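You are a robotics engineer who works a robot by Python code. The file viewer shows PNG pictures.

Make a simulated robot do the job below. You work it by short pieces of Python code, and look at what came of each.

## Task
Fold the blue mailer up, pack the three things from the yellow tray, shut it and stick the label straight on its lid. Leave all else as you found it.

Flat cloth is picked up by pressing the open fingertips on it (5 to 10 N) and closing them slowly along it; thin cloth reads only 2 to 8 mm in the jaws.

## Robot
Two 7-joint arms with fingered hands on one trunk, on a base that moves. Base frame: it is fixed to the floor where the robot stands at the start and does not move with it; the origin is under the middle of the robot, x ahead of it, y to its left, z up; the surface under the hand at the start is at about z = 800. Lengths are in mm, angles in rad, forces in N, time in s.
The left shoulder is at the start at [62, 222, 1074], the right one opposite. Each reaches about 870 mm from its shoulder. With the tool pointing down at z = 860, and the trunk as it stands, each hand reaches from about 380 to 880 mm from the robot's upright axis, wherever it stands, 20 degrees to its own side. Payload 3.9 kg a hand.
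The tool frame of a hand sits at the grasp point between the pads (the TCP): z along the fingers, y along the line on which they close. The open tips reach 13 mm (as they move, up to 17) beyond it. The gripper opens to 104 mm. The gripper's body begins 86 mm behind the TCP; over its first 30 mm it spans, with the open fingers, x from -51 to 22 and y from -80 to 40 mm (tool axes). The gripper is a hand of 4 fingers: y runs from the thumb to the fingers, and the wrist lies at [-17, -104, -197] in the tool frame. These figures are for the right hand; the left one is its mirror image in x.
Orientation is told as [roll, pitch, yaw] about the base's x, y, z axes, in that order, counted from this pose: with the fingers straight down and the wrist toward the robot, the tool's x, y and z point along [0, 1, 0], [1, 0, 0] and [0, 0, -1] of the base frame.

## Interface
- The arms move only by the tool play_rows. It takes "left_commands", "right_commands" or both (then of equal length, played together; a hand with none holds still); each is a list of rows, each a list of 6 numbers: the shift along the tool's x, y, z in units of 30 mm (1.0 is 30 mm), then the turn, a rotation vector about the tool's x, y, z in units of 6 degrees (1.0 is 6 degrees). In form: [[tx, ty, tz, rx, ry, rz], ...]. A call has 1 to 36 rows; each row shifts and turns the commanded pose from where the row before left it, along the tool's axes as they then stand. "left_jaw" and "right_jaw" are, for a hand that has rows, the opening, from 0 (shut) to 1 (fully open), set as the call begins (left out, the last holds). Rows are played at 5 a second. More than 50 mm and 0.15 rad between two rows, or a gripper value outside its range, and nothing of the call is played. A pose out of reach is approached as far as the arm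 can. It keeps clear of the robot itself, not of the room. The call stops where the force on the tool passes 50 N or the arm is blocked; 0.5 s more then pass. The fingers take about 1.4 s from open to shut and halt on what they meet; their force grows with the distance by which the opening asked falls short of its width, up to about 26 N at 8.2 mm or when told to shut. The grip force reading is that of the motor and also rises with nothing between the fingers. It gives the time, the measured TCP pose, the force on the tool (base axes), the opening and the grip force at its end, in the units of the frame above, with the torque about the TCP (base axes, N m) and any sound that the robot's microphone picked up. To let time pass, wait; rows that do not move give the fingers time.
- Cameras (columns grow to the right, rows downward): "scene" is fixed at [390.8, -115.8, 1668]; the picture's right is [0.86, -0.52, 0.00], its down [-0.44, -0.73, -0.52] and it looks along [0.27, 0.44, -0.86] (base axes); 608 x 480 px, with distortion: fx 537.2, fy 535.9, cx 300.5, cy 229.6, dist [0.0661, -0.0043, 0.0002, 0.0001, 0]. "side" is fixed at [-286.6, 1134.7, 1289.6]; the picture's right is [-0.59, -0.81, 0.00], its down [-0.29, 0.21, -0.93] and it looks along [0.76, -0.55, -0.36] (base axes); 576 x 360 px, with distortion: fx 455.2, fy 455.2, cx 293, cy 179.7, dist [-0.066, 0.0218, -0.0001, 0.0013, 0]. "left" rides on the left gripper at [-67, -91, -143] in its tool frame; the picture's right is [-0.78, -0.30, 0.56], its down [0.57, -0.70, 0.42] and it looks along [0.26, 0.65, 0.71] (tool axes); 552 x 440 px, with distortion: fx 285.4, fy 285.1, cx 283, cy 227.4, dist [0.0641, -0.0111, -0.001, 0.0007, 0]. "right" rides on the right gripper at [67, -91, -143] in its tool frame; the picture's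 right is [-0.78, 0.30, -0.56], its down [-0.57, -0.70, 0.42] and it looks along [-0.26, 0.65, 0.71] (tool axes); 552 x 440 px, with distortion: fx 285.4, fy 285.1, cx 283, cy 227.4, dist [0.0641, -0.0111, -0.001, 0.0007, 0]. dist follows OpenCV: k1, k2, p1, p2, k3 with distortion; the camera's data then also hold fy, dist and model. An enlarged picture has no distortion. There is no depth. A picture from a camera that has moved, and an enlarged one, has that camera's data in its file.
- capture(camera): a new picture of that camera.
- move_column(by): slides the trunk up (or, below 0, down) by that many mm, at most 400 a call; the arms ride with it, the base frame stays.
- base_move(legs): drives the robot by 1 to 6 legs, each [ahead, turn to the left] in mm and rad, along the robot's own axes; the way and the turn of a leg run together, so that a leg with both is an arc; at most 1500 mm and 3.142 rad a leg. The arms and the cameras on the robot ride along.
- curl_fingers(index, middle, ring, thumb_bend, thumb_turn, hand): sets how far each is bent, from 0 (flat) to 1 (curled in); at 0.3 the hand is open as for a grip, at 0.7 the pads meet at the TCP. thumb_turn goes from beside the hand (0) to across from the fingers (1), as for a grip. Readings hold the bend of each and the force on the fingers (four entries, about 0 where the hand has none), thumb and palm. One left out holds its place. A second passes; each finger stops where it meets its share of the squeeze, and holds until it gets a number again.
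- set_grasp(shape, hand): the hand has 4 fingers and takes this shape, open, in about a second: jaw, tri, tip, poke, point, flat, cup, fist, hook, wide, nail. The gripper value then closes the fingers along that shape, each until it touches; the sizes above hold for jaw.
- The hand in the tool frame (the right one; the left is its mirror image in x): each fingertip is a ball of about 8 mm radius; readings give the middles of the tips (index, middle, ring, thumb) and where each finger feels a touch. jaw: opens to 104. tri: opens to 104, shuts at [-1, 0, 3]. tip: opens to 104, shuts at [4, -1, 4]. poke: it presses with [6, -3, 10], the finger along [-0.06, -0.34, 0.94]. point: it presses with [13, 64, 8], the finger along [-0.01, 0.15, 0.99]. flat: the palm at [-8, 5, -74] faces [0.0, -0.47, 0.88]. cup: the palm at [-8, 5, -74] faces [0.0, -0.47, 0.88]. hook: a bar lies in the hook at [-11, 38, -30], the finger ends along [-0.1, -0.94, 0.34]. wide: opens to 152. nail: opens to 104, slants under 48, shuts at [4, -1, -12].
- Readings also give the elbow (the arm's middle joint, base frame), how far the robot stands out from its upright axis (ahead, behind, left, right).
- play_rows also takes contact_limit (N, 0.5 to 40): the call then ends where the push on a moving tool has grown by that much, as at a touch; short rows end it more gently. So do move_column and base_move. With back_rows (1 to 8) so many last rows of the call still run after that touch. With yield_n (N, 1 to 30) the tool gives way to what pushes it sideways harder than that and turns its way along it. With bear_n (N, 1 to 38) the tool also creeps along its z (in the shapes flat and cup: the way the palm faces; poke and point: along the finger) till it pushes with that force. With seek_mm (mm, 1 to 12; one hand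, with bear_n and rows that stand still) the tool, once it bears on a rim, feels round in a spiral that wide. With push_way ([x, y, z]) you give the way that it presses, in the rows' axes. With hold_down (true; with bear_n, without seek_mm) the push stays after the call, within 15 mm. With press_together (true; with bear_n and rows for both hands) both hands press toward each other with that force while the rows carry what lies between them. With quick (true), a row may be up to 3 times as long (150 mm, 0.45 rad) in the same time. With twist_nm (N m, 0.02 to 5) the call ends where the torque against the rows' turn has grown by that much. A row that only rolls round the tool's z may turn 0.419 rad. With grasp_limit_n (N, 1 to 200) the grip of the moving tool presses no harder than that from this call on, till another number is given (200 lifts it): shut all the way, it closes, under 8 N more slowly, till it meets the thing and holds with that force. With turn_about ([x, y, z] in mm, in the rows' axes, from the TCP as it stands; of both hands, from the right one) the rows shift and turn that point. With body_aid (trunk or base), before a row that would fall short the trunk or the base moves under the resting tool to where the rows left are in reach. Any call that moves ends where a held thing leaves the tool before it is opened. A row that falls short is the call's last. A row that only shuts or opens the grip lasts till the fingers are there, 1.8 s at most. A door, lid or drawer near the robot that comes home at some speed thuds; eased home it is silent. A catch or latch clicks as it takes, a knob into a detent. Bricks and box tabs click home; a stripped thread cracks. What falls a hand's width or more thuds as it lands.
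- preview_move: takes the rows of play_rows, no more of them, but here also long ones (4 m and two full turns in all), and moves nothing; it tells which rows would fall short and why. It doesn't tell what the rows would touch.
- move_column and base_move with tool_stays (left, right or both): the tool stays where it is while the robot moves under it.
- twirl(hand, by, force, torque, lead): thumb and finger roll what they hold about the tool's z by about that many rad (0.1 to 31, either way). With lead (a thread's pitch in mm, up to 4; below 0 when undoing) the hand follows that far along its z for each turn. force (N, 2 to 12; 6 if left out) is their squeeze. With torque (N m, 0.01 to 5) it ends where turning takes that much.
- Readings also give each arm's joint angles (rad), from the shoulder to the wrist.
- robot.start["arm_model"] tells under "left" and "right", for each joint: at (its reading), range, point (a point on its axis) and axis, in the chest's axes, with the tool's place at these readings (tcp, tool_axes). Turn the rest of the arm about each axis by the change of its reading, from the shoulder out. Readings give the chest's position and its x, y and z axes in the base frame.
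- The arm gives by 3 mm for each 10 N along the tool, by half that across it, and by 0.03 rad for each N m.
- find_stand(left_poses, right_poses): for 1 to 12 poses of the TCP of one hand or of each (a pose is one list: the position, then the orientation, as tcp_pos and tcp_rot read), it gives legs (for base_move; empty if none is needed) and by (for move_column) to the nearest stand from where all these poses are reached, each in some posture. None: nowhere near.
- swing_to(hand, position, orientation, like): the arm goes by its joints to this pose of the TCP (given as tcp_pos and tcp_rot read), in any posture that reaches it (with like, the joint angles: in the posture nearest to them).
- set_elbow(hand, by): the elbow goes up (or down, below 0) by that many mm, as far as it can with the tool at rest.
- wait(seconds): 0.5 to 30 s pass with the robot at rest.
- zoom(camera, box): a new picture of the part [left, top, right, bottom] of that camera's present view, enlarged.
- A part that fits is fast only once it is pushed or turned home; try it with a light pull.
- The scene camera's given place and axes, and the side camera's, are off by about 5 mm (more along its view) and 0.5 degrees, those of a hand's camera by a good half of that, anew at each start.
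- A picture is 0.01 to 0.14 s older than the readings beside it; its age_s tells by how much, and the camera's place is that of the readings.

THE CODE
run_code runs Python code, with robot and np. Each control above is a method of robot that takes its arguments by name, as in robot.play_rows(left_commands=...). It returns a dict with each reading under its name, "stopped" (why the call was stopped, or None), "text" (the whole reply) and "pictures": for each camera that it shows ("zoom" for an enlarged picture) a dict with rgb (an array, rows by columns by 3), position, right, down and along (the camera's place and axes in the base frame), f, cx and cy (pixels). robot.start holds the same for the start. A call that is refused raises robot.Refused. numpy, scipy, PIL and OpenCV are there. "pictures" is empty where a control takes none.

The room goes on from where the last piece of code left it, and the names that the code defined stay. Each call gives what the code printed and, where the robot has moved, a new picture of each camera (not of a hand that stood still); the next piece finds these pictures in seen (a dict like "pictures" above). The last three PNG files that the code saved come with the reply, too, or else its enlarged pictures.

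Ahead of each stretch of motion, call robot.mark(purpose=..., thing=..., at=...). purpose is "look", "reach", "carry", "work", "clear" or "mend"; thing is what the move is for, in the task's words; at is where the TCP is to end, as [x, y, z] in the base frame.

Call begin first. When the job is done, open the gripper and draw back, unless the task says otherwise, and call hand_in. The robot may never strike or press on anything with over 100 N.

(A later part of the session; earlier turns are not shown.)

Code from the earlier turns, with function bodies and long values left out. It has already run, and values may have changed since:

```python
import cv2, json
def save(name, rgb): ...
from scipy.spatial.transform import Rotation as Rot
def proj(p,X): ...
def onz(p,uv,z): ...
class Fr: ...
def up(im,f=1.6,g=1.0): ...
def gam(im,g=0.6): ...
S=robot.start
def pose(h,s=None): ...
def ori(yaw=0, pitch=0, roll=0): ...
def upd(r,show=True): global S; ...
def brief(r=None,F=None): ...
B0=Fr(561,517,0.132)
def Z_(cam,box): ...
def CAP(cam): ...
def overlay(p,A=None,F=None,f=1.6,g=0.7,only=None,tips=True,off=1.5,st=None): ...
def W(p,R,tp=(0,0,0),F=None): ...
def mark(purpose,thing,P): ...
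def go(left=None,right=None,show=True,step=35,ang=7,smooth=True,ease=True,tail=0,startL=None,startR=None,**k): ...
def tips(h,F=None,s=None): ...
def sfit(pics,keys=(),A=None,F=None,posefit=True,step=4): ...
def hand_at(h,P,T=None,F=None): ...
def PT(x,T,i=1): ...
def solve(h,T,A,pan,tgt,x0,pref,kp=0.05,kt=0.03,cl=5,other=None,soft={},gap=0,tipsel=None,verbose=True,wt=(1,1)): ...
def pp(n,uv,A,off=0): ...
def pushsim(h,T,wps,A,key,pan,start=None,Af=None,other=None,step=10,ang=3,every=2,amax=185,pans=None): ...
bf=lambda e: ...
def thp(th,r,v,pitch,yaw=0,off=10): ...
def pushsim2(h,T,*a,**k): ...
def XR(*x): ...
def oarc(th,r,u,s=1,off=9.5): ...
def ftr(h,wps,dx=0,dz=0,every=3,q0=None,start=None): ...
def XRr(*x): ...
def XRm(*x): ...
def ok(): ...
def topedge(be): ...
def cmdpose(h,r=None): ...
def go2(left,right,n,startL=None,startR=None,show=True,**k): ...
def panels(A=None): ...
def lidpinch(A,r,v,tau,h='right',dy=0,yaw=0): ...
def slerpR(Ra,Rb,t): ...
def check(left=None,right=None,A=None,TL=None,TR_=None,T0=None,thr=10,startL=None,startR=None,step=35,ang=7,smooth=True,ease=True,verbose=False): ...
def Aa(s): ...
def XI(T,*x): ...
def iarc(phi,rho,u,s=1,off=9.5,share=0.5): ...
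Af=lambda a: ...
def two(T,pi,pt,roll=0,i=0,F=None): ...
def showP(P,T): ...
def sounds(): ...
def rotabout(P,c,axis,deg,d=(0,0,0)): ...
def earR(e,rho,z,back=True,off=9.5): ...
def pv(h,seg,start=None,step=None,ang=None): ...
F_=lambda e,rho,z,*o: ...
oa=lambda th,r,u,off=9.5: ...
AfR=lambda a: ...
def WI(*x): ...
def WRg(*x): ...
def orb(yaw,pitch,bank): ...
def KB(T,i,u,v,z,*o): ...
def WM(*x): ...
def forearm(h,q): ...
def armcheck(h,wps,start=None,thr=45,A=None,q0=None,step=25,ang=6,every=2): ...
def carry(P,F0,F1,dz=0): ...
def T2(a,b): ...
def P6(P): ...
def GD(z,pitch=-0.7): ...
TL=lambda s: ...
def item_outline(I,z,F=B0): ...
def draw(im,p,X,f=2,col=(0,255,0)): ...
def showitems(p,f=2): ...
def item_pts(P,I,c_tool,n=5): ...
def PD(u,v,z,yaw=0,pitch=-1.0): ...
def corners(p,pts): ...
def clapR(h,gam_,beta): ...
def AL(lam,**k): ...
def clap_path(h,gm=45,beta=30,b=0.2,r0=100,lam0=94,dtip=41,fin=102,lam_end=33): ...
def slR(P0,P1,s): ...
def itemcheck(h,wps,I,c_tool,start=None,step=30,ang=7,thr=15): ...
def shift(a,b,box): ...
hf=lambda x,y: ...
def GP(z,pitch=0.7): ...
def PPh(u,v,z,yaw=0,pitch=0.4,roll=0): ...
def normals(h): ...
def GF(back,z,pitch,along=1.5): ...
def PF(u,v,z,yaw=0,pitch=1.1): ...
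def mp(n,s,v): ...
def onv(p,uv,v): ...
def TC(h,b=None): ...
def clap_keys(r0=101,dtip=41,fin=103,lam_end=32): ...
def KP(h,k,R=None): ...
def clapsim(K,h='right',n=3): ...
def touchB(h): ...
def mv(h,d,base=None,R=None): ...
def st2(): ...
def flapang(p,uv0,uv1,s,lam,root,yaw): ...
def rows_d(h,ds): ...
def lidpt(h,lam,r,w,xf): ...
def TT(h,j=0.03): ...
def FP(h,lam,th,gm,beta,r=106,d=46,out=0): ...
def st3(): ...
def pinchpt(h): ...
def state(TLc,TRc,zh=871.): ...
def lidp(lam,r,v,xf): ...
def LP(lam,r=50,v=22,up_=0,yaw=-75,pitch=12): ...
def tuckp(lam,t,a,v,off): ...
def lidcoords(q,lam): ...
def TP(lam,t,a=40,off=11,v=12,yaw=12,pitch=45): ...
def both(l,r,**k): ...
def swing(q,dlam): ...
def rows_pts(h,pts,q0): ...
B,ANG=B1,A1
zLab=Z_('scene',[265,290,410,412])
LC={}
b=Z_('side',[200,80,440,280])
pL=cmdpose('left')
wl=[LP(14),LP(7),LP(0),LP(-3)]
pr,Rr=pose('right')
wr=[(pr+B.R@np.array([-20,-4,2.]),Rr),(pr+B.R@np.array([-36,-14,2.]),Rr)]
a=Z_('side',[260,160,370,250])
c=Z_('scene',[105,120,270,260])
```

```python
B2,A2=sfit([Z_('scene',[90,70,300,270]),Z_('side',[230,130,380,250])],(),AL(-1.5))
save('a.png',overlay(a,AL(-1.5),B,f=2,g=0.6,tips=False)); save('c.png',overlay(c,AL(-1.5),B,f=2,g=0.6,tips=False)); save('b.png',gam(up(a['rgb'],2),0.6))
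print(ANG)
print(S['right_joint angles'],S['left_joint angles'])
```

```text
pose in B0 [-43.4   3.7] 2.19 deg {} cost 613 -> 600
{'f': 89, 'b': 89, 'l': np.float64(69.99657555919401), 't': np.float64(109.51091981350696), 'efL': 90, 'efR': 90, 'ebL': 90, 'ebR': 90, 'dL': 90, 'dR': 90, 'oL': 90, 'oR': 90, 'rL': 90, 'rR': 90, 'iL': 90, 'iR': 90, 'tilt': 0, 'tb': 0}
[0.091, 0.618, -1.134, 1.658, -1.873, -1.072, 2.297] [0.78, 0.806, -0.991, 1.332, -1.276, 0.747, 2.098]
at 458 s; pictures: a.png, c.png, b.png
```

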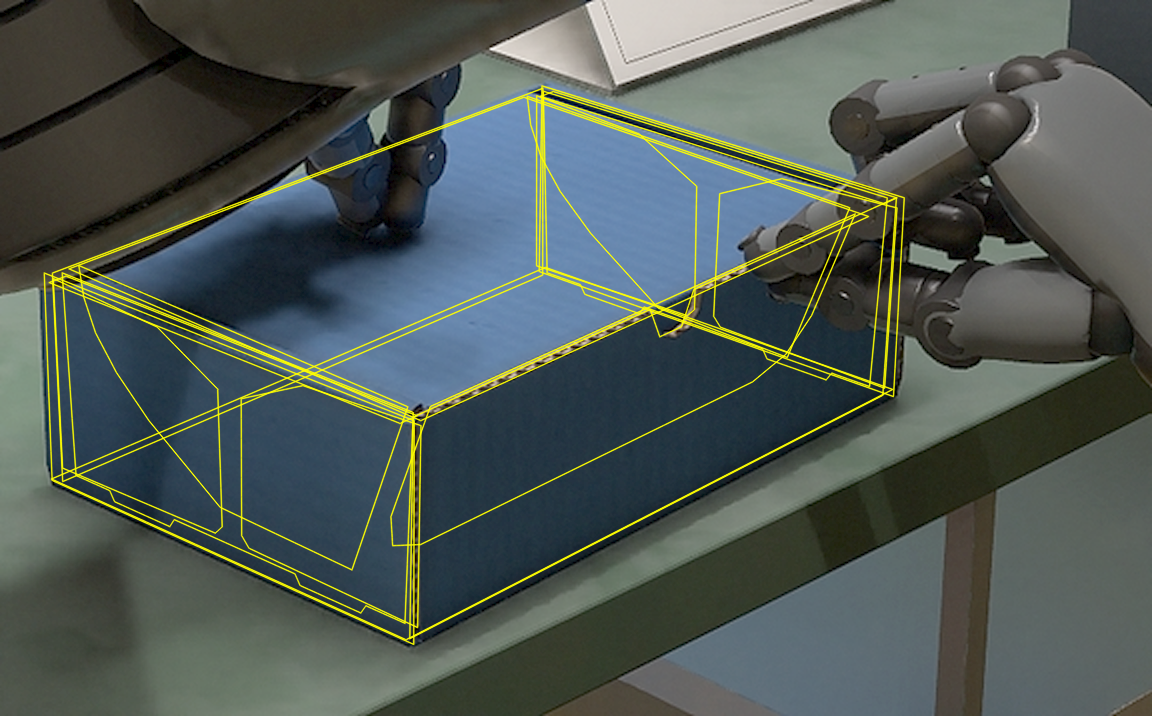

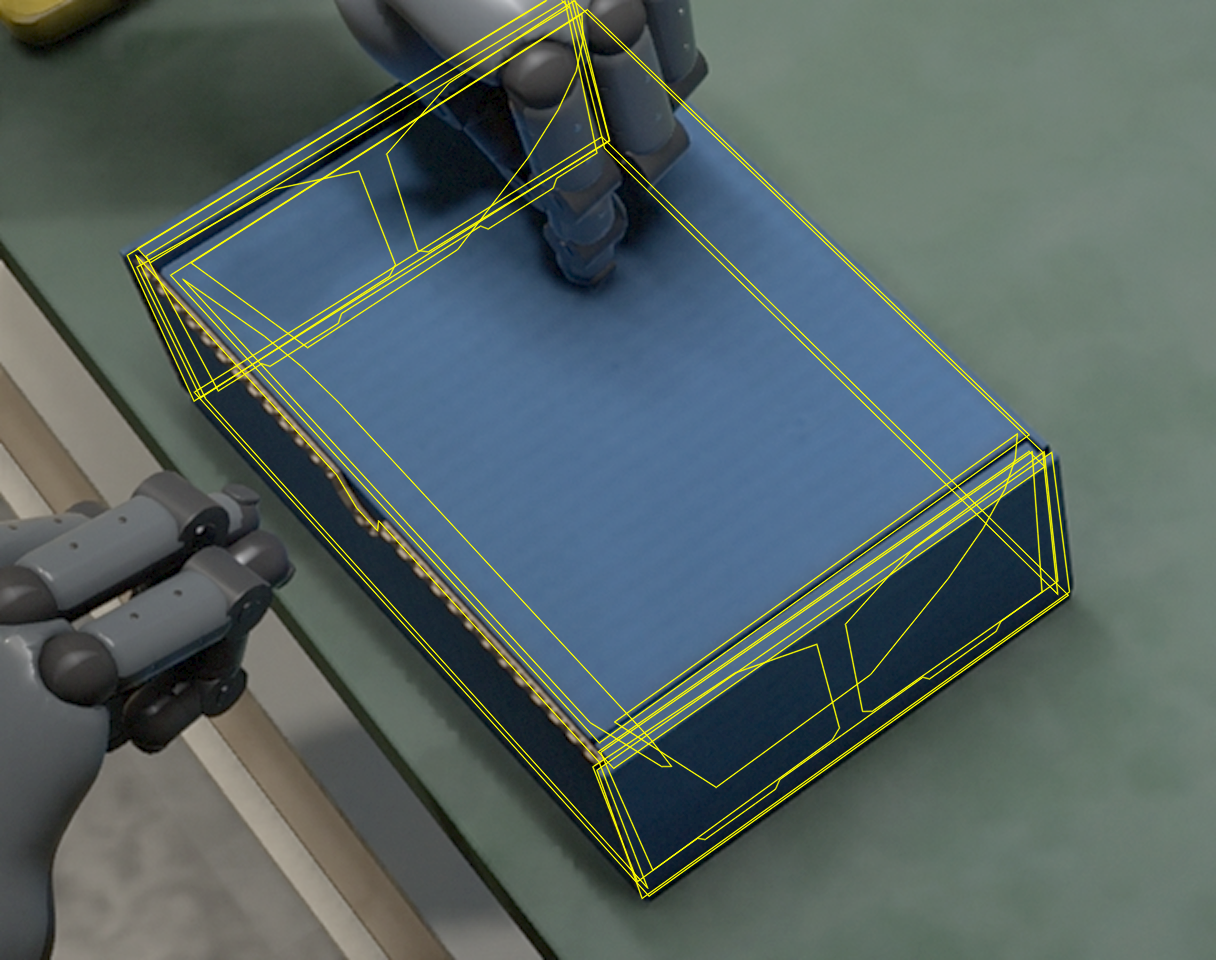

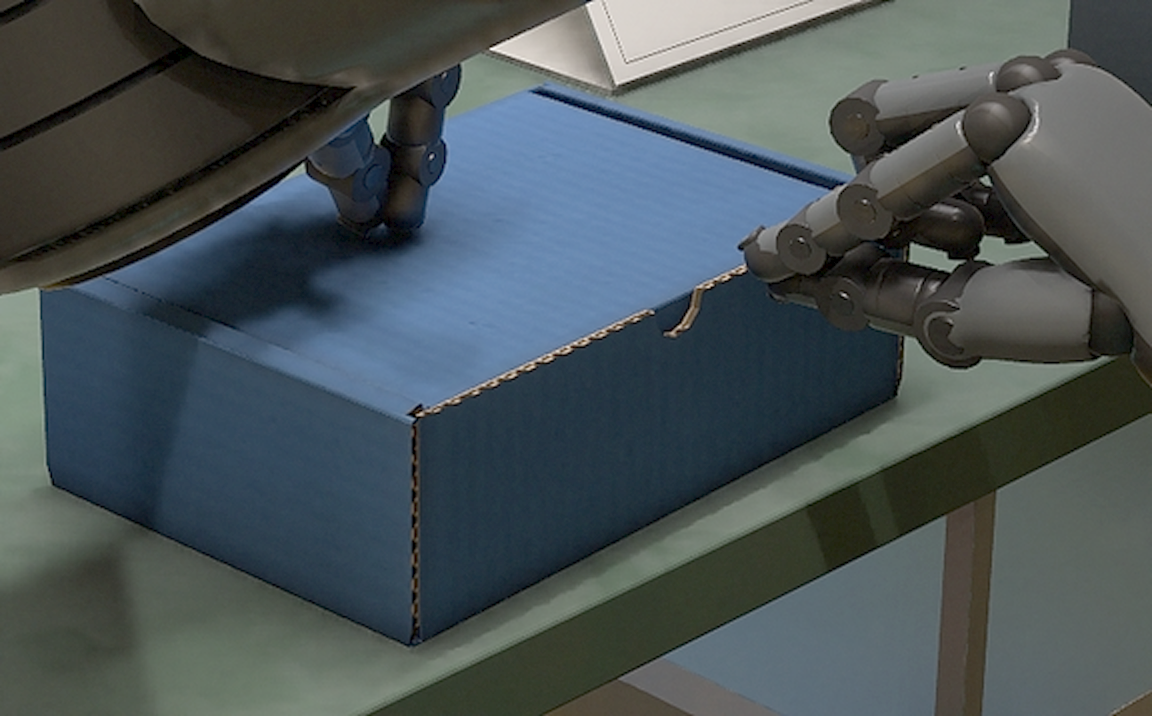

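```python
ANG.update(l=180+1.3-ANG['b'],t=91)
Lc=(LC['NL']+LC['NR'])/2; ax=((LC['FL']+LC['FR'])/2-Lc); thL=np.arctan2(ax[1],ax[0])
LF=Fr(Lc[0],Lc[1],thL); print('label frame in B0',B0.l(LF.o).round(1),np.degrees(thL-B0.th).round(2))
for j,(lo,hi) in enumerate([d['range'] for d in robot.start['arm_model']['right']['joints']] if 'joints' in robot.start['arm_model']['right'] else []): print(j,lo,hi)
print({k:S[k] for k in S if 'chest' in k or 'elbow' in k})
for yaw,pitch in [(0,90),(0,85),(0,80),(-10,90),(-15,85),(10,90)]:
    R=ori(yaw,pitch,0)
    P1=W((-55,150,884),ori((yaw+11)/2,(pitch+70)/2+4,0),(0,0,3.5),LF)
    P2=W((-35,0,875),R,(0,0,3.5),LF); P3=W((11,0,875),R,(0,0,3.5),LF); P4=W((0,0,915),R,(0,0,3.5),LF)
    print(yaw,pitch,end=' '); pv('right',[P1,P2,P3,P4],step=40,ang=7)
    q=armcheck('right',[P1,P2,P3],thr=30); print(np.round(q,2))
```

```text
label frame in B0 [-124.1 -441.7    0. ] 0.44
{'left_elbow': [201.6, 850.0, 1105.9], 'right_elbow': [122.7, 81.9, 983.7], 'chest position': [-31.2, 430.4, 1232.3], 'chest axes': [[0.992, 0.1262, 0.0005], [-0.1262, 0.992, -0.0001], [-0.0005, 0.0001, 1.0]]}
0 90 14 right hand would fall short: row 10, 11, 12, 13 (row 10: joint 7 at its end (1 is at the shoulder); short by 16.0 mm and 0.017 rad; another posture of the arm reaches the last pose; with body_aid the robot looks for a place from w
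16 q [ 1.2 -1.7 -1.8  3. ] err 7 
18 q [ 1.  -1.6 -1.8  3. ] err 9 
[ 0.27  1.07 -1.33  0.97 -1.62 -1.75  2.98]
0 85 14 right hand would fall short: row 10, 11, 12, 13 (row 10: joint 7 at its end (1 is at the shoulder); short by 9.0 mm and 0.0 rad; another posture of the arm reaches the last pose; with body_aid the robot looks for a place from whic
16 q [ 1.3 -1.7 -1.7  3. ] err 6 
18 q [ 1.1 -1.6 -1.7  3. ] err 8 
[ 0.25  1.15 -1.31  1.08 -1.63 -1.66  2.98]
0 80 14 right hand would fall short: row 10, 11, 12, 13 (row 10: joint 7 at its end (1 is at the shoulder); short by 5.0 mm and 0.0 rad; another posture of the arm reaches the last pose; with body_aid the robot looks for a place from whic
16 q [ 1.3 -1.7 -1.6  3. ] err 5 
18 q [ 1.2 -1.7 -1.6  3. ] err 7 
[ 0.22  1.22 -1.28  1.19 -1.64 -1.56  2.98]
-10 90 14 right hand would fall short: row 11, 12 (row 11: joint 7 at its end (1 is at the shoulder); short by 4.0 mm and 0.0 rad; another posture of the arm reaches the last pose; with body_aid the robot looks for a place from which the ro
[ 0.12  1.01 -1.06  1.05 -1.69 -1.67  2.98]
-15 85 14 every row is in reach
[ 0.02  1.03 -0.93  1.2  -1.68 -1.55  2.94]
10 90 14 right hand would fall short: row 9, 10, 11, 12, 13 (row 9: joint 7 at its end (1 is at the shoulder); short by 14.0 mm and 0.0 rad; another posture of the arm reaches the last pose; with body_aid the robot looks for a place from w
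14 q [ 1.3 -1.8 -1.8  3. ] err 6 
16 q [ 1.1 -1.7 -1.9  3. ] err 12 
18 q [ 0.9 -1.6 -1.9  3. ] err 16 
[ 0.38  1.07 -1.53  0.86 -1.6  -1.83  2.98]
at 461 s; pictures: scene, side
```

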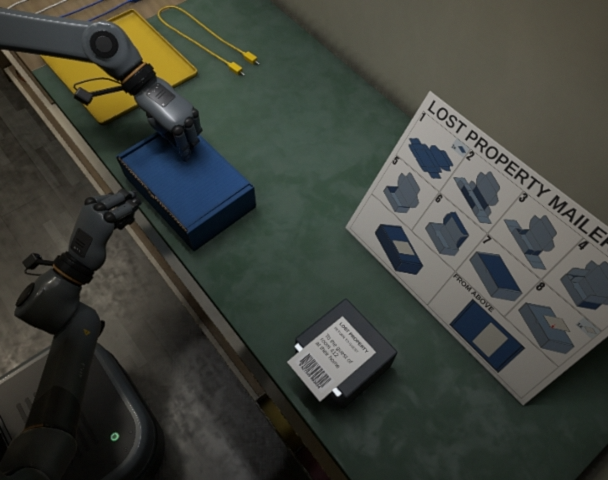

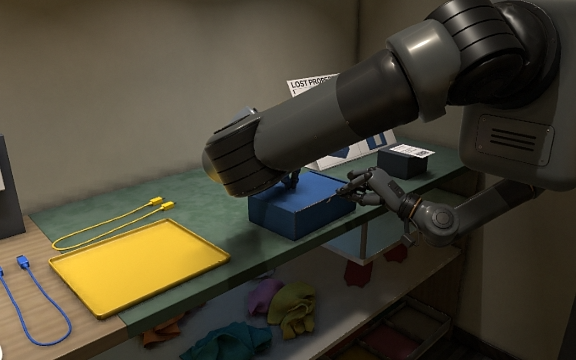

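```python
def Ry(a): return Rot.from_euler('y',a,degrees=True).as_matrix()   # >0: far end down
for yaw,pitch in [(-15,88),(-20,90),(-20,86),(-25,90),(-30,90)]:
    R=ori(yaw,pitch,0)
    P1=W((-55,150,884),ori((yaw*2+11)/3,(pitch*2+70)/3,0),(0,0,3.5),LF)
    P2=W((-35,10,875),R,(0,0,3.5),LF); P3=W((11,0,875),R,(0,0,3.5),LF); P4=W((0,0,925),R,(0,0,3.5),LF)
    P5=W((-46,-20,925),Ry(5)@R,(0,0,3.5)); P6=W((-45,-20,894),Ry(10)@R,(0,0,3.5)); P7=W((-100,-10,892),Ry(10)@R,(0,0,3.5))
    print(yaw,pitch,end=' '); pv('right',[P1,P2,P3,P4,P5,P6,P7],step=40,ang=7)
    q=armcheck('right',[P1,P2,P3],thr=30); print(np.round(q,2))
    q=armcheck('right',[P4,P5,P6],start=P3,q0=q,thr=30); print(np.round(q,2))
print(robot.start['arm_model']['right'].keys() if isinstance(robot.start['arm_model']['right'],dict) else '')
print(robot.start['arm_model']['right'])
```

```text
-15 88 27 every row is in reach
[ 0.03  0.98 -0.91  1.13 -1.72 -1.59  2.96]
[ 0.2   0.26 -1.1   1.26 -1.81 -1.44  2.08]
-20 90 27 every row is in reach
[ 0.02  0.92 -0.87  1.11 -1.72 -1.62  2.89]
[ 0.21  0.19 -1.07  1.17 -1.85 -1.52  2.05]
-20 86 27 every row is in reach
[-0.01  0.97 -0.87  1.2  -1.68 -1.56  2.86]
[ 0.19  0.2  -1.07  1.24 -1.79 -1.47  2.  ]
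-25 90 27 every row is in reach
[ 0.01  0.88 -0.83  1.12 -1.69 -1.62  2.81]
[ 0.21  0.12 -1.05  1.11 -1.85 -1.57  2.01]
-30 90 27 every row is in reach
[-0.    0.84 -0.8   1.13 -1.68 -1.63  2.73]
[ 0.22  0.05 -1.02  1.04 -1.86 -1.63  1.97]
dict_keys(['at', 'range', 'point', 'axis', 'slides', 'tcp', 'tool_axes'])
{'at': [1.85127, 0.6634, -1.21807, 1.63677, -1.83329, 1.56853, -1.77814], 'range': [[-1.15192, 2.96706], [-0.40143, 2.56563], [-2.56563, 2.56563], [0.03491, 2.51327], [-2.86234, 2.86234], [-2.00713, 2.00713], [-3.00197, 3.00197]], 'point': [[69.9, -153.7, 0.1], [89.6, -215.5, 25.1], [167.5, -238.3, 55.7], [356.0, -262.9, 131.3], [401.2, -162.1, 155.5], [391.3, 77.4, 147.7], [424.4, 77.4, 103.8]], 'axis': [[0.0, -0.9554, 0.2954], [0.2769, -0.2838, -0.918], [0.8981, -0.2632, 0.3523], [-0.3779, -0.0523, 0.9244], [0.1652, 0.9786, 0.1229], [-0.7818, 0.2059, -0.5886], [0.6017, 0.001, -0.7988]], 'slides': [False, False, False, False, False, False, False], 'tcp': [495.7, 94.4, -48.8], 'tool_axes': [[-0.0006, 1.0, 0.0007], [1.0, 0.0006, -0.0002], [-0.0002, 0.0007, -1.0]]}
at 465 s; pictures: scene, side
```

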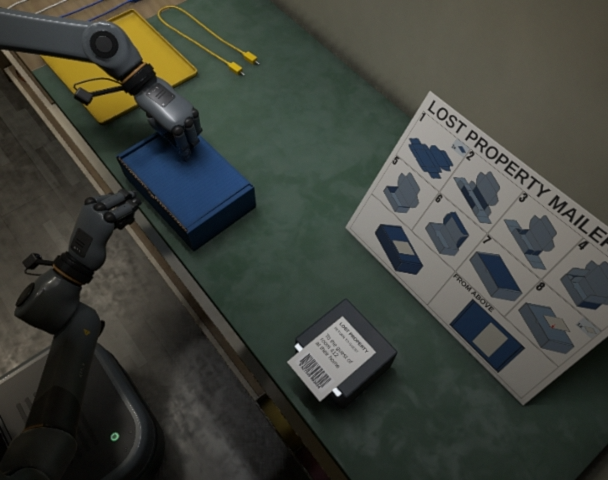

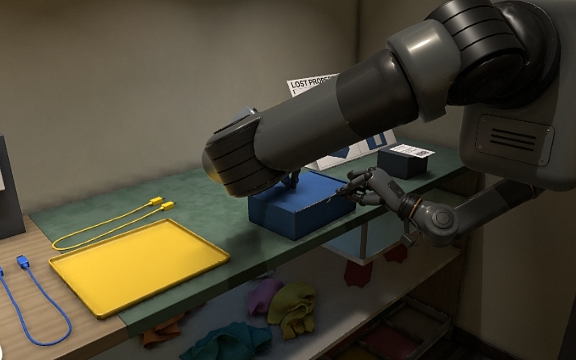

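```python
def TRI(j):
    T=np.array([[7+5*j,8+51.5*j,4],[-11,8+51.5*j,4],[-30,-7.5,-53],[0,-8.5-51.7*j,2.5]]); return T
YW,PT=-18,87
RG=ori(YW,PT,0); gp=(0,0,3.5)
for j in (0,0.15,0.3):
  for tilt,z in [(8,894),(8,890),(14,890)]:
    P6=W((-45,-20,z),Ry(tilt)@RG,gp)
    C,r,L=hand_at('right',P6,TRI(j)); m=C[:,0]+r>-76
    cl=np.where(C[:,0]>-76,C[:,2]-r-871,np.hypot(C[:,0]+76,np.maximum(C[:,2]-871,0))-r)
    i=np.argsort(cl)[:3]; print(j,tilt,z,[(L[k],round(cl[k],1)) for k in i])
P3=W((11,0,875),RG,gp,LF)
for j in (0,0.3):
    C,r,L=hand_at('right',P3,TRI(j),LF)
    dtab=np.hypot(np.maximum(-14-C[:,0],0),np.maximum(C[:,2]-800,0))-r
    dh=np.hypot(np.maximum(34-C[:,0],0),np.maximum(C[:,2]-875,0))-r
    db=np.hypot(np.maximum(25-C[:,0],0),np.maximum(np.abs(C[:,2]-872.5)-2.5,0))-r
    for nm,d in (('table',dtab),('holder',dh),('bar',db)):
        i=np.argsort(d)[:3]; print(j,nm,[(L[k],round(d[k],1)) for k in i])
```

```text
0 8 894 [(np.str_('th2'), np.float64(-4.9)), (np.str_('th2'), np.float64(-3.9)), (np.str_('th2'), np.float64(-2.8))]
0 8 890 [(np.str_('th2'), np.float64(-8.7)), (np.str_('th2'), np.float64(-7.9)), (np.str_('th2'), np.float64(-6.8))]
0 14 890 [(np.str_('th2'), np.float64(-5.1)), (np.str_('th2'), np.float64(-4.9)), (np.str_('th2'), np.float64(-4.6))]
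0.15 8 894 [(np.str_('th2'), np.float64(-11.1)), (np.str_('th2'), np.float64(-10.3)), (np.str_('th2'), np.float64(-8.9))]
0.15 8 890 [(np.str_('th2'), np.float64(-15.1)), (np.str_('th2'), np.float64(-14.3)), (np.str_('th3'), np.float64(-12.1))]
0.15 14 890 [(np.str_('th2'), np.float64(-12.1)), (np.str_('th2'), np.float64(-11.9)), (np.str_('th3'), np.float64(-10.1))]
0.3 8 894 [(np.str_('th2'), np.float64(-17.4)), (np.str_('th2'), np.float64(-17.0)), (np.str_('th3'), np.float64(-14.3))]
0.3 8 890 [(np.str_('th2'), np.float64(-21.4)), (np.str_('th2'), np.float64(-21.0)), (np.str_('th3'), np.float64(-18.3))]
0.3 14 890 [(np.str_('th2'), np.float64(-18.4)), (np.str_('th3'), np.float64(-16.3)), (np.str_('th3'), np.float64(-14.3))]
0 table [(np.str_('th2'), np.float64(41.2)), (np.str_('th1'), np.float64(41.5)), (np.str_('th2'), np.float64(41.7))]
0 holder [(np.str_('idxT'), np.float64(13.5)), (np.str_('thT'), np.float64(15.9)), (np.str_('idx3'), np.float64(18.1))]
0 bar [(np.str_('idxT'), np.float64(5.6)), (np.str_('thT'), np.float64(7.3)), (np.str_('midT'), np.float64(10.3))]
0.3 table [(np.str_('th2'), np.float64(30.0)), (np.str_('th2'), np.float64(30.2)), (np.str_('th2'), np.float64(30.8))]
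0.3 holder [(np.str_('thT'), np.float64(16.6)), (np.str_('th3'), np.float64(21.5)), (np.str_('idxT'), np.float64(22.0))]
0.3 bar [(np.str_('thT'), np.float64(16.4)), (np.str_('idxT'), np.float64(17.3)), (np.str_('midT'), np.float64(20.2))]
at 465 s; pictures: none, as the robot has not moved
```

```python
P1=W((-55,170,884),ori((YW*1.3+11*0.7)/2,80,0),gp,LF)
P2=W((-26,10,875),RG,gp,LF)
pl,Rl=pose('left')
wl=[(pl+np.array([0,0,18.]),Rl),(pl+B.R@np.array([12,22,42.]),Rl)]
check(left=wl,right=[P1,P2],TR_=TRI(0.3),thr=8,step=45)
if pv('right',[P1,P2],step=45,ang=7):
    mark('reach','label',P2)
    upd(robot.set_grasp(shape='tri',hand='right'))
    r=go(left=wl,right=[P1,P2],step=45,ang=7,right_jaw=0.3,tail=1)
    print(LF.l(pose('right')[0]).round(1),LF.l(P2[0]).round(1),S['right_fingertips'],S['right_joint angles']); sounds()
    a=Z_('side',[370,125,470,200]); c=Z_('scene',[250,285,400,420]); d=CAP('right')
    save('a.png',gam(up(a['rgb'],2),0.7)); save('b.png',gam(up(d['rgb'],2),0.6)); save('c.png',gam(up(c['rgb'],2),0.7))
```

```text
0 L: l[idxT 5 thT 6] | R: 
11 rows
10 every row is in reach
t 468.3 stopped: None
  L box [ 25.4  24.9 882.8] rpy [ -0.1 -11.7 -75.2] F [0.5 0.9 5.1] w 0.0 ff [0.1, 0.0, 0.0, 0.0, 0.1, 0.1]
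  R box [-106.7   -8.   891.9] rpy [  0.3 -70.1  11.2] F [ 0.1  0.2 -0.3] w 94.6 ff [0.0, 0.0, 0.1, 0.0, 0.1, 0.1]
t 471.2 stopped: None
  L box [ 37.8  45.1 920.7] rpy [ -0.1 -11.6 -75. ] F [ 0.8 -0.7 -0.4] w 0.0 ff [0.0, 0.0, 0.0, 0.1, 0.0, 0.0]
  R box [-125.9 -430.8  875.3] rpy [  0.7 -87.1 -20.3] F [-0.  -0.2 -1. ] w 29.1 ff [0.1, 0.0, 0.0, 0.0, 0.0, 0.1]
[-28.4  10.2 875.3] [-29.3  11.1 875.2] [[9.2, 22.9, 5.1], [-10.9, 22.6, 4.2], [-30.5, -7.6, -53.5], [0.3, -24.5, 3.1]] [-0.103, 0.99, -0.833, 1.253, -1.747, -1.607, 2.88]
at 471 s; pictures: scene, right, left, side, a.png, b.png, c.png
```

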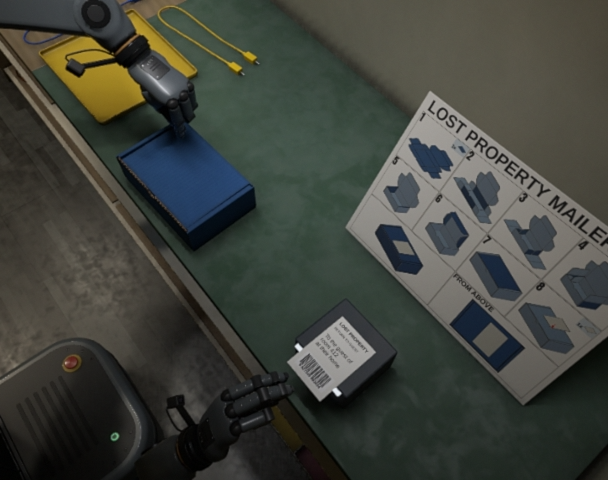

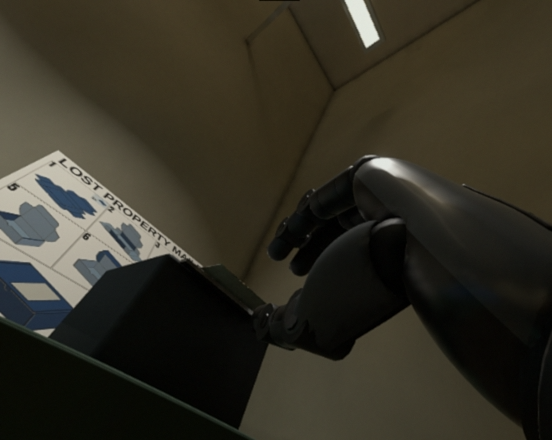

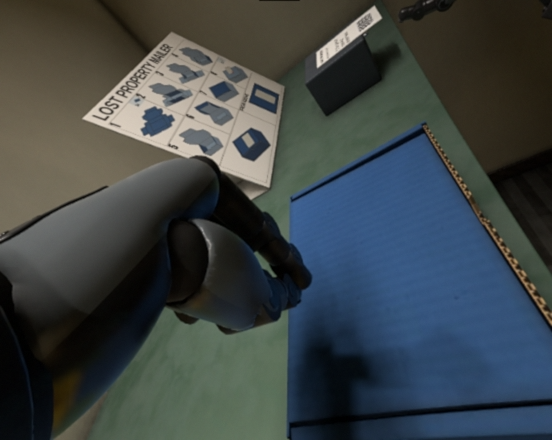

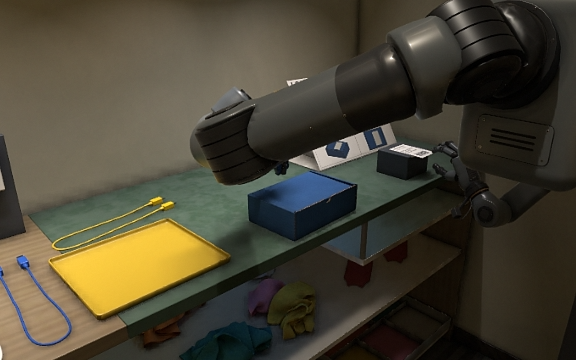

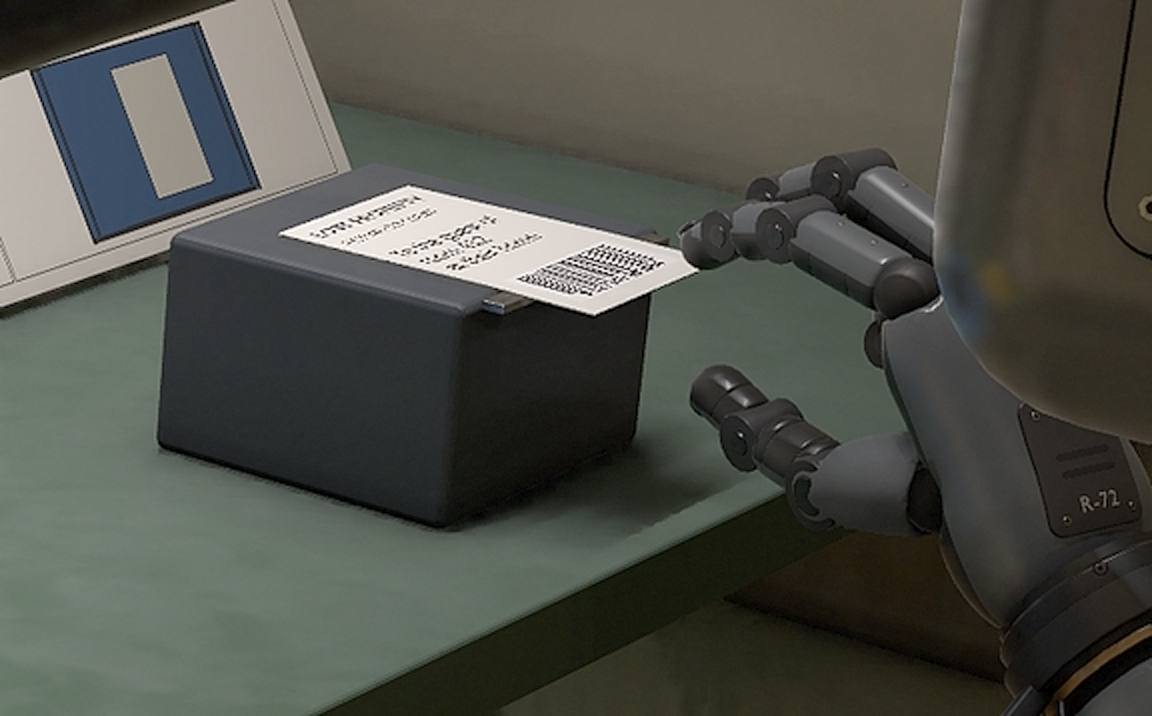

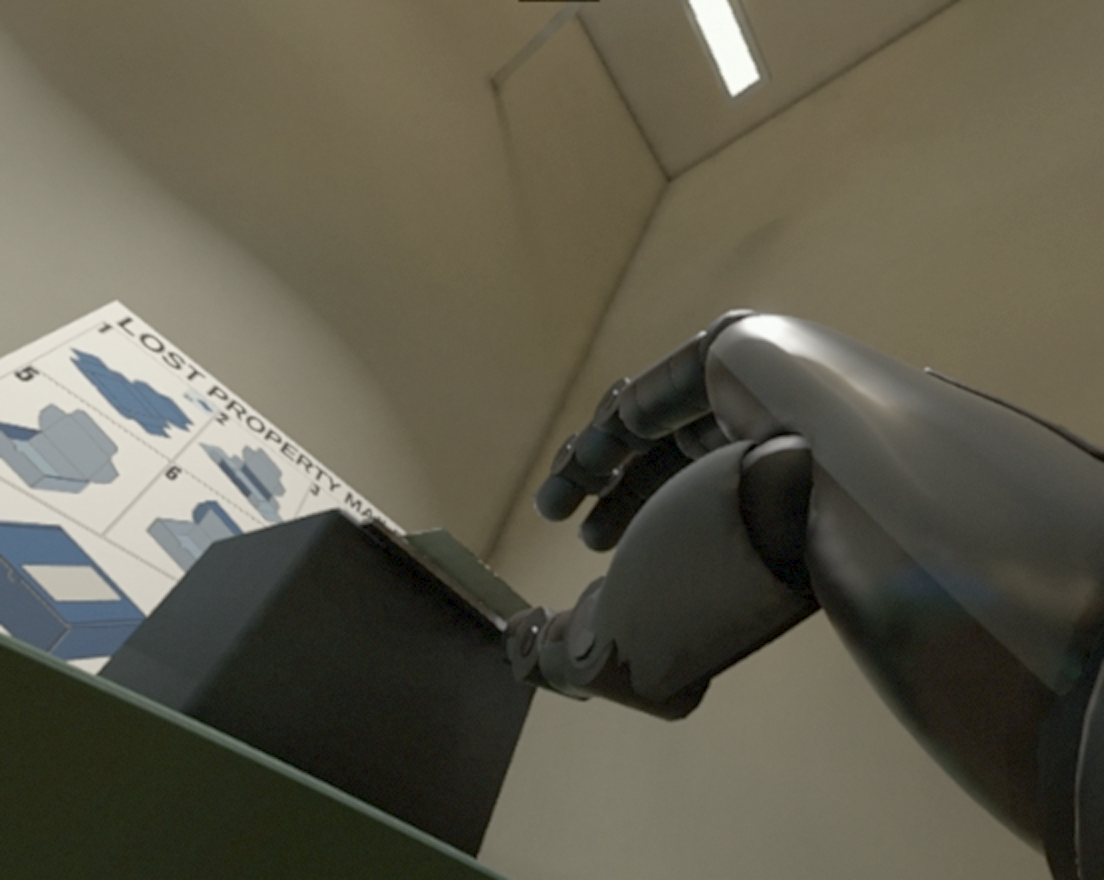

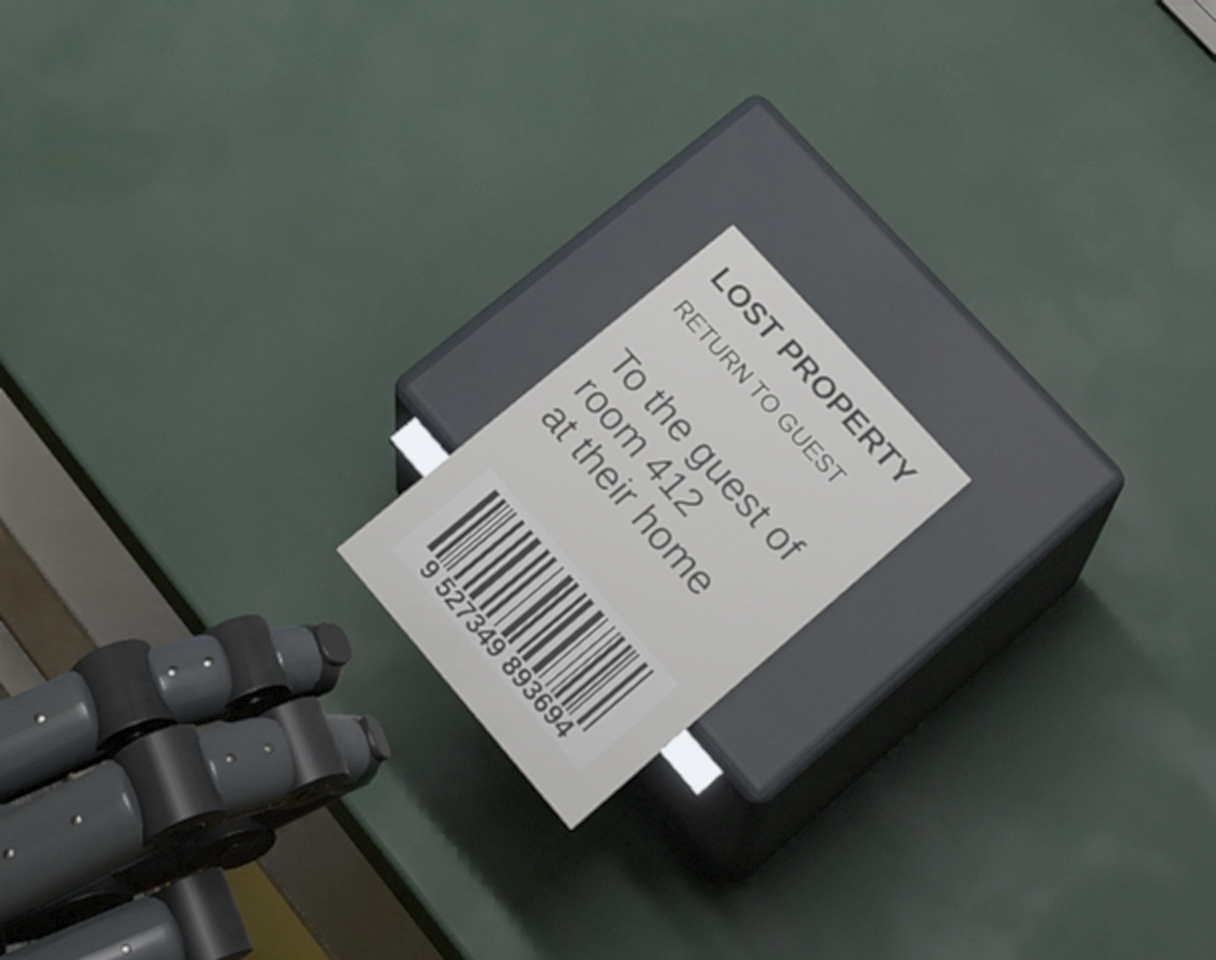

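```python
def lov(p,pts,f=2,g=0.6,r=7):
    im=np.ascontiguousarray(gam(up(p['rgb'],f),g).astype(np.uint8))
    px=lambda X:(proj(p,X)+.5)*f-.5
    for X in pts:
        X=np.array(X)
        for i in range(len(X)):
            L=px(np.linspace(X[i],X[(i+1)%len(X)],8))
            for a_,b_ in zip(L[:-1],L[1:]): cv2.line(im,tuple((a_*16).astype(int)),tuple((b_*16).astype(int)),(255,255,0),1,cv2.LINE_AA,4)
    for h in('left','right'):
        pp,R=pose(h)
        for t in S[h+'_fingertips']:
            X=pp+R@np.array(t); c_=px(X)
            if abs(c_).max()<5000:
                rr=np.linalg.norm(px(X+r*np.array(p['right']))-c_); cv2.circle(im,tuple((c_*16).astype(int)),int(rr*16),(255,60,60),1,cv2.LINE_AA,4)
    return im
LQ=[LC[k] for k in('FL','FR','NR','NL')]
d=Z_('right',[150,210,330,360])
save('a.png',lov(a,[LQ])); save('b.png',lov(d,[LQ],g=0.45)); save('c.png',lov(c,[LQ]))
```

```text
at 471 s; pictures: a.png, b.png, c.png
```

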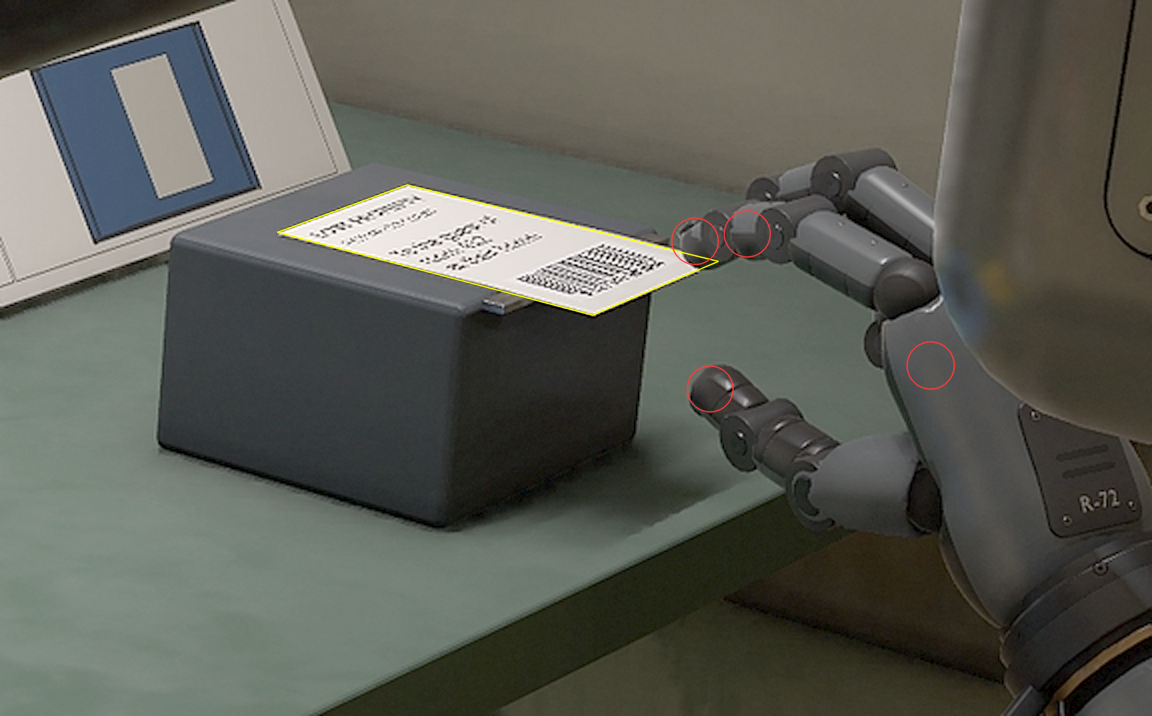

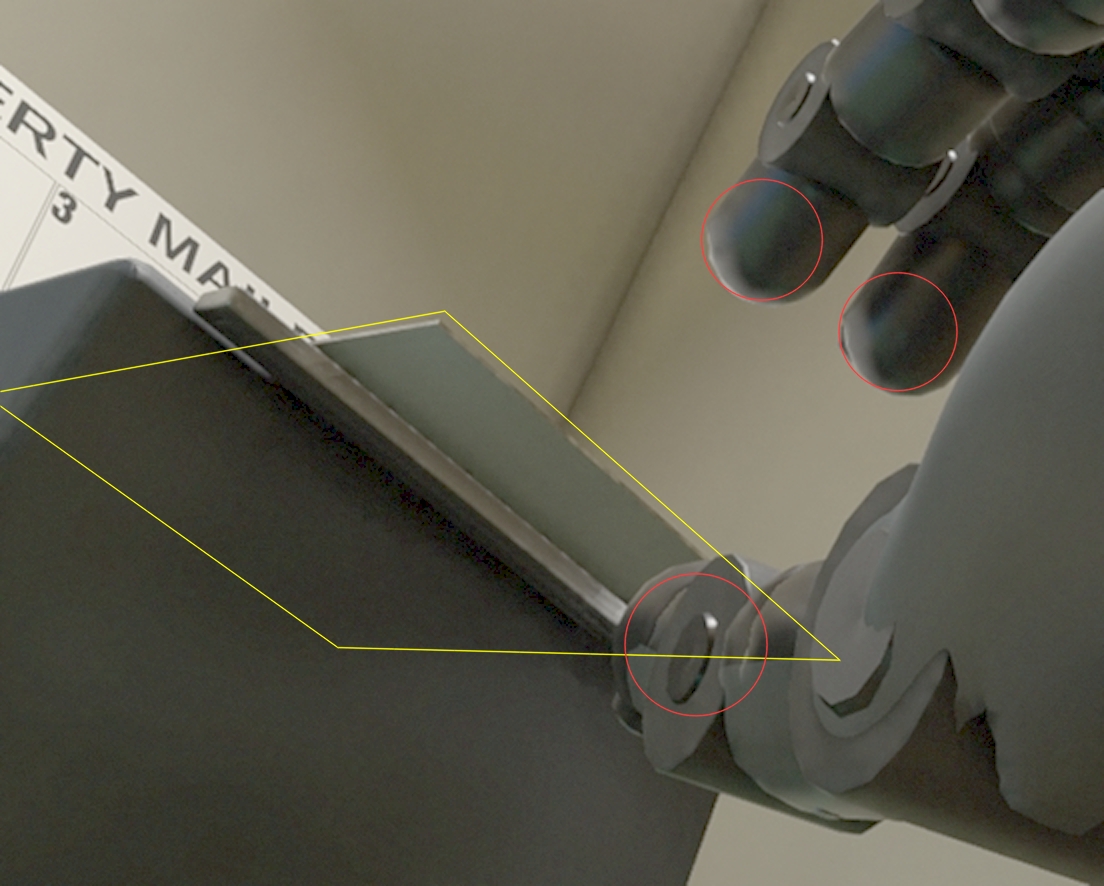

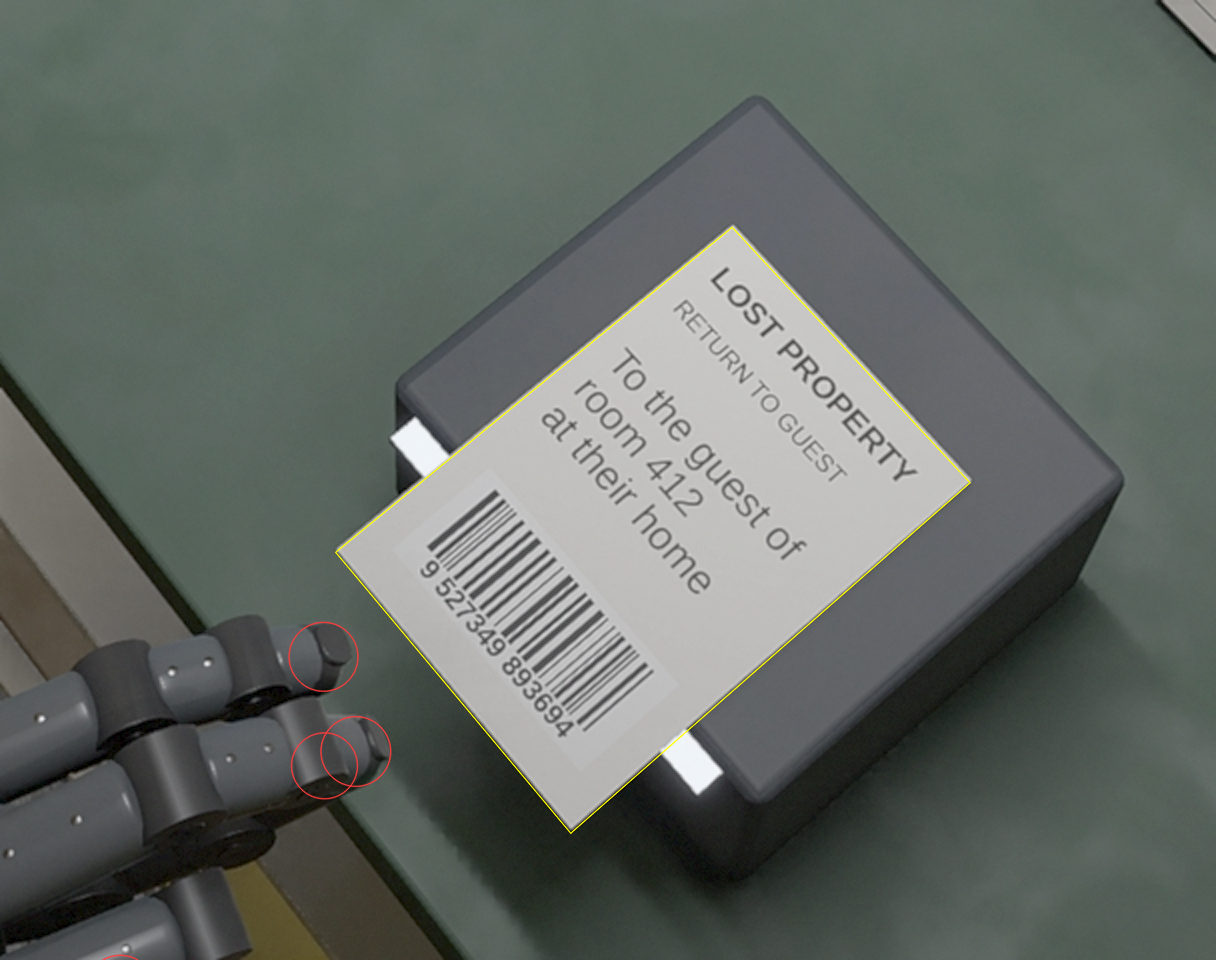

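```python
P3=W((13,0,874.6),RG,gp,LF)
mark('reach','label',P3)
r=go(right=[P3],step=16,right_jaw=0.16,tail=1)
print(LF.l(pose('right')[0]).round(1),LF.l(P3[0]).round(1),tips('right',LF).round(1))
if ok() and np.linalg.norm(S['right_wrist_force'])<3:
    r=upd(robot.play_rows(right_commands=[[0]*6]*5,right_jaw=0.0,grasp_limit_n=8))
    print(S['right_fingertips'],tips('right',LF).round(1)); print({k:S[k] for k in S if k.startswith('right') and ('touch' in k or 'grip' in k)}); sounds()
a=Z_('side',[370,125,470,200]); c=Z_('scene',[250,285,400,420]); d=Z_('right',[150,180,380,370])
save('a.png',lov(a,[LQ])); save('b.png',lov(d,[],g=0.45)); save('c.png',lov(c,[LQ]))
```

```text
t 472.5 stopped: None
  L box [ 37.9  44.8 920.7] rpy [ -0.1 -11.6 -75. ] F [-0.1 -0.2  0.6] w 0.0 ff [0.0, 0.0, 0.1, 0.1, 0.0, 0.0]
  R box [ -87.5 -440.5  874.2] rpy [  0.1 -87.2 -20. ] F [-0.3 -0.3 -1. ] w 19.2 ff [0.0, 0.1, 0.0, 0.1, 0.0, 0.1]
[ 10.2   1.7 874.2] [  9.7   1.1 874.8] [[ 17.6   8.7 890.5]
 [ 10.4 -10.  890.5]
 [-50.4 -10.5 869.2]
 [ 11.7   0.6 857. ]]
at 473 s; pictures: scene, right, side, a.png, b.png, c.png
```

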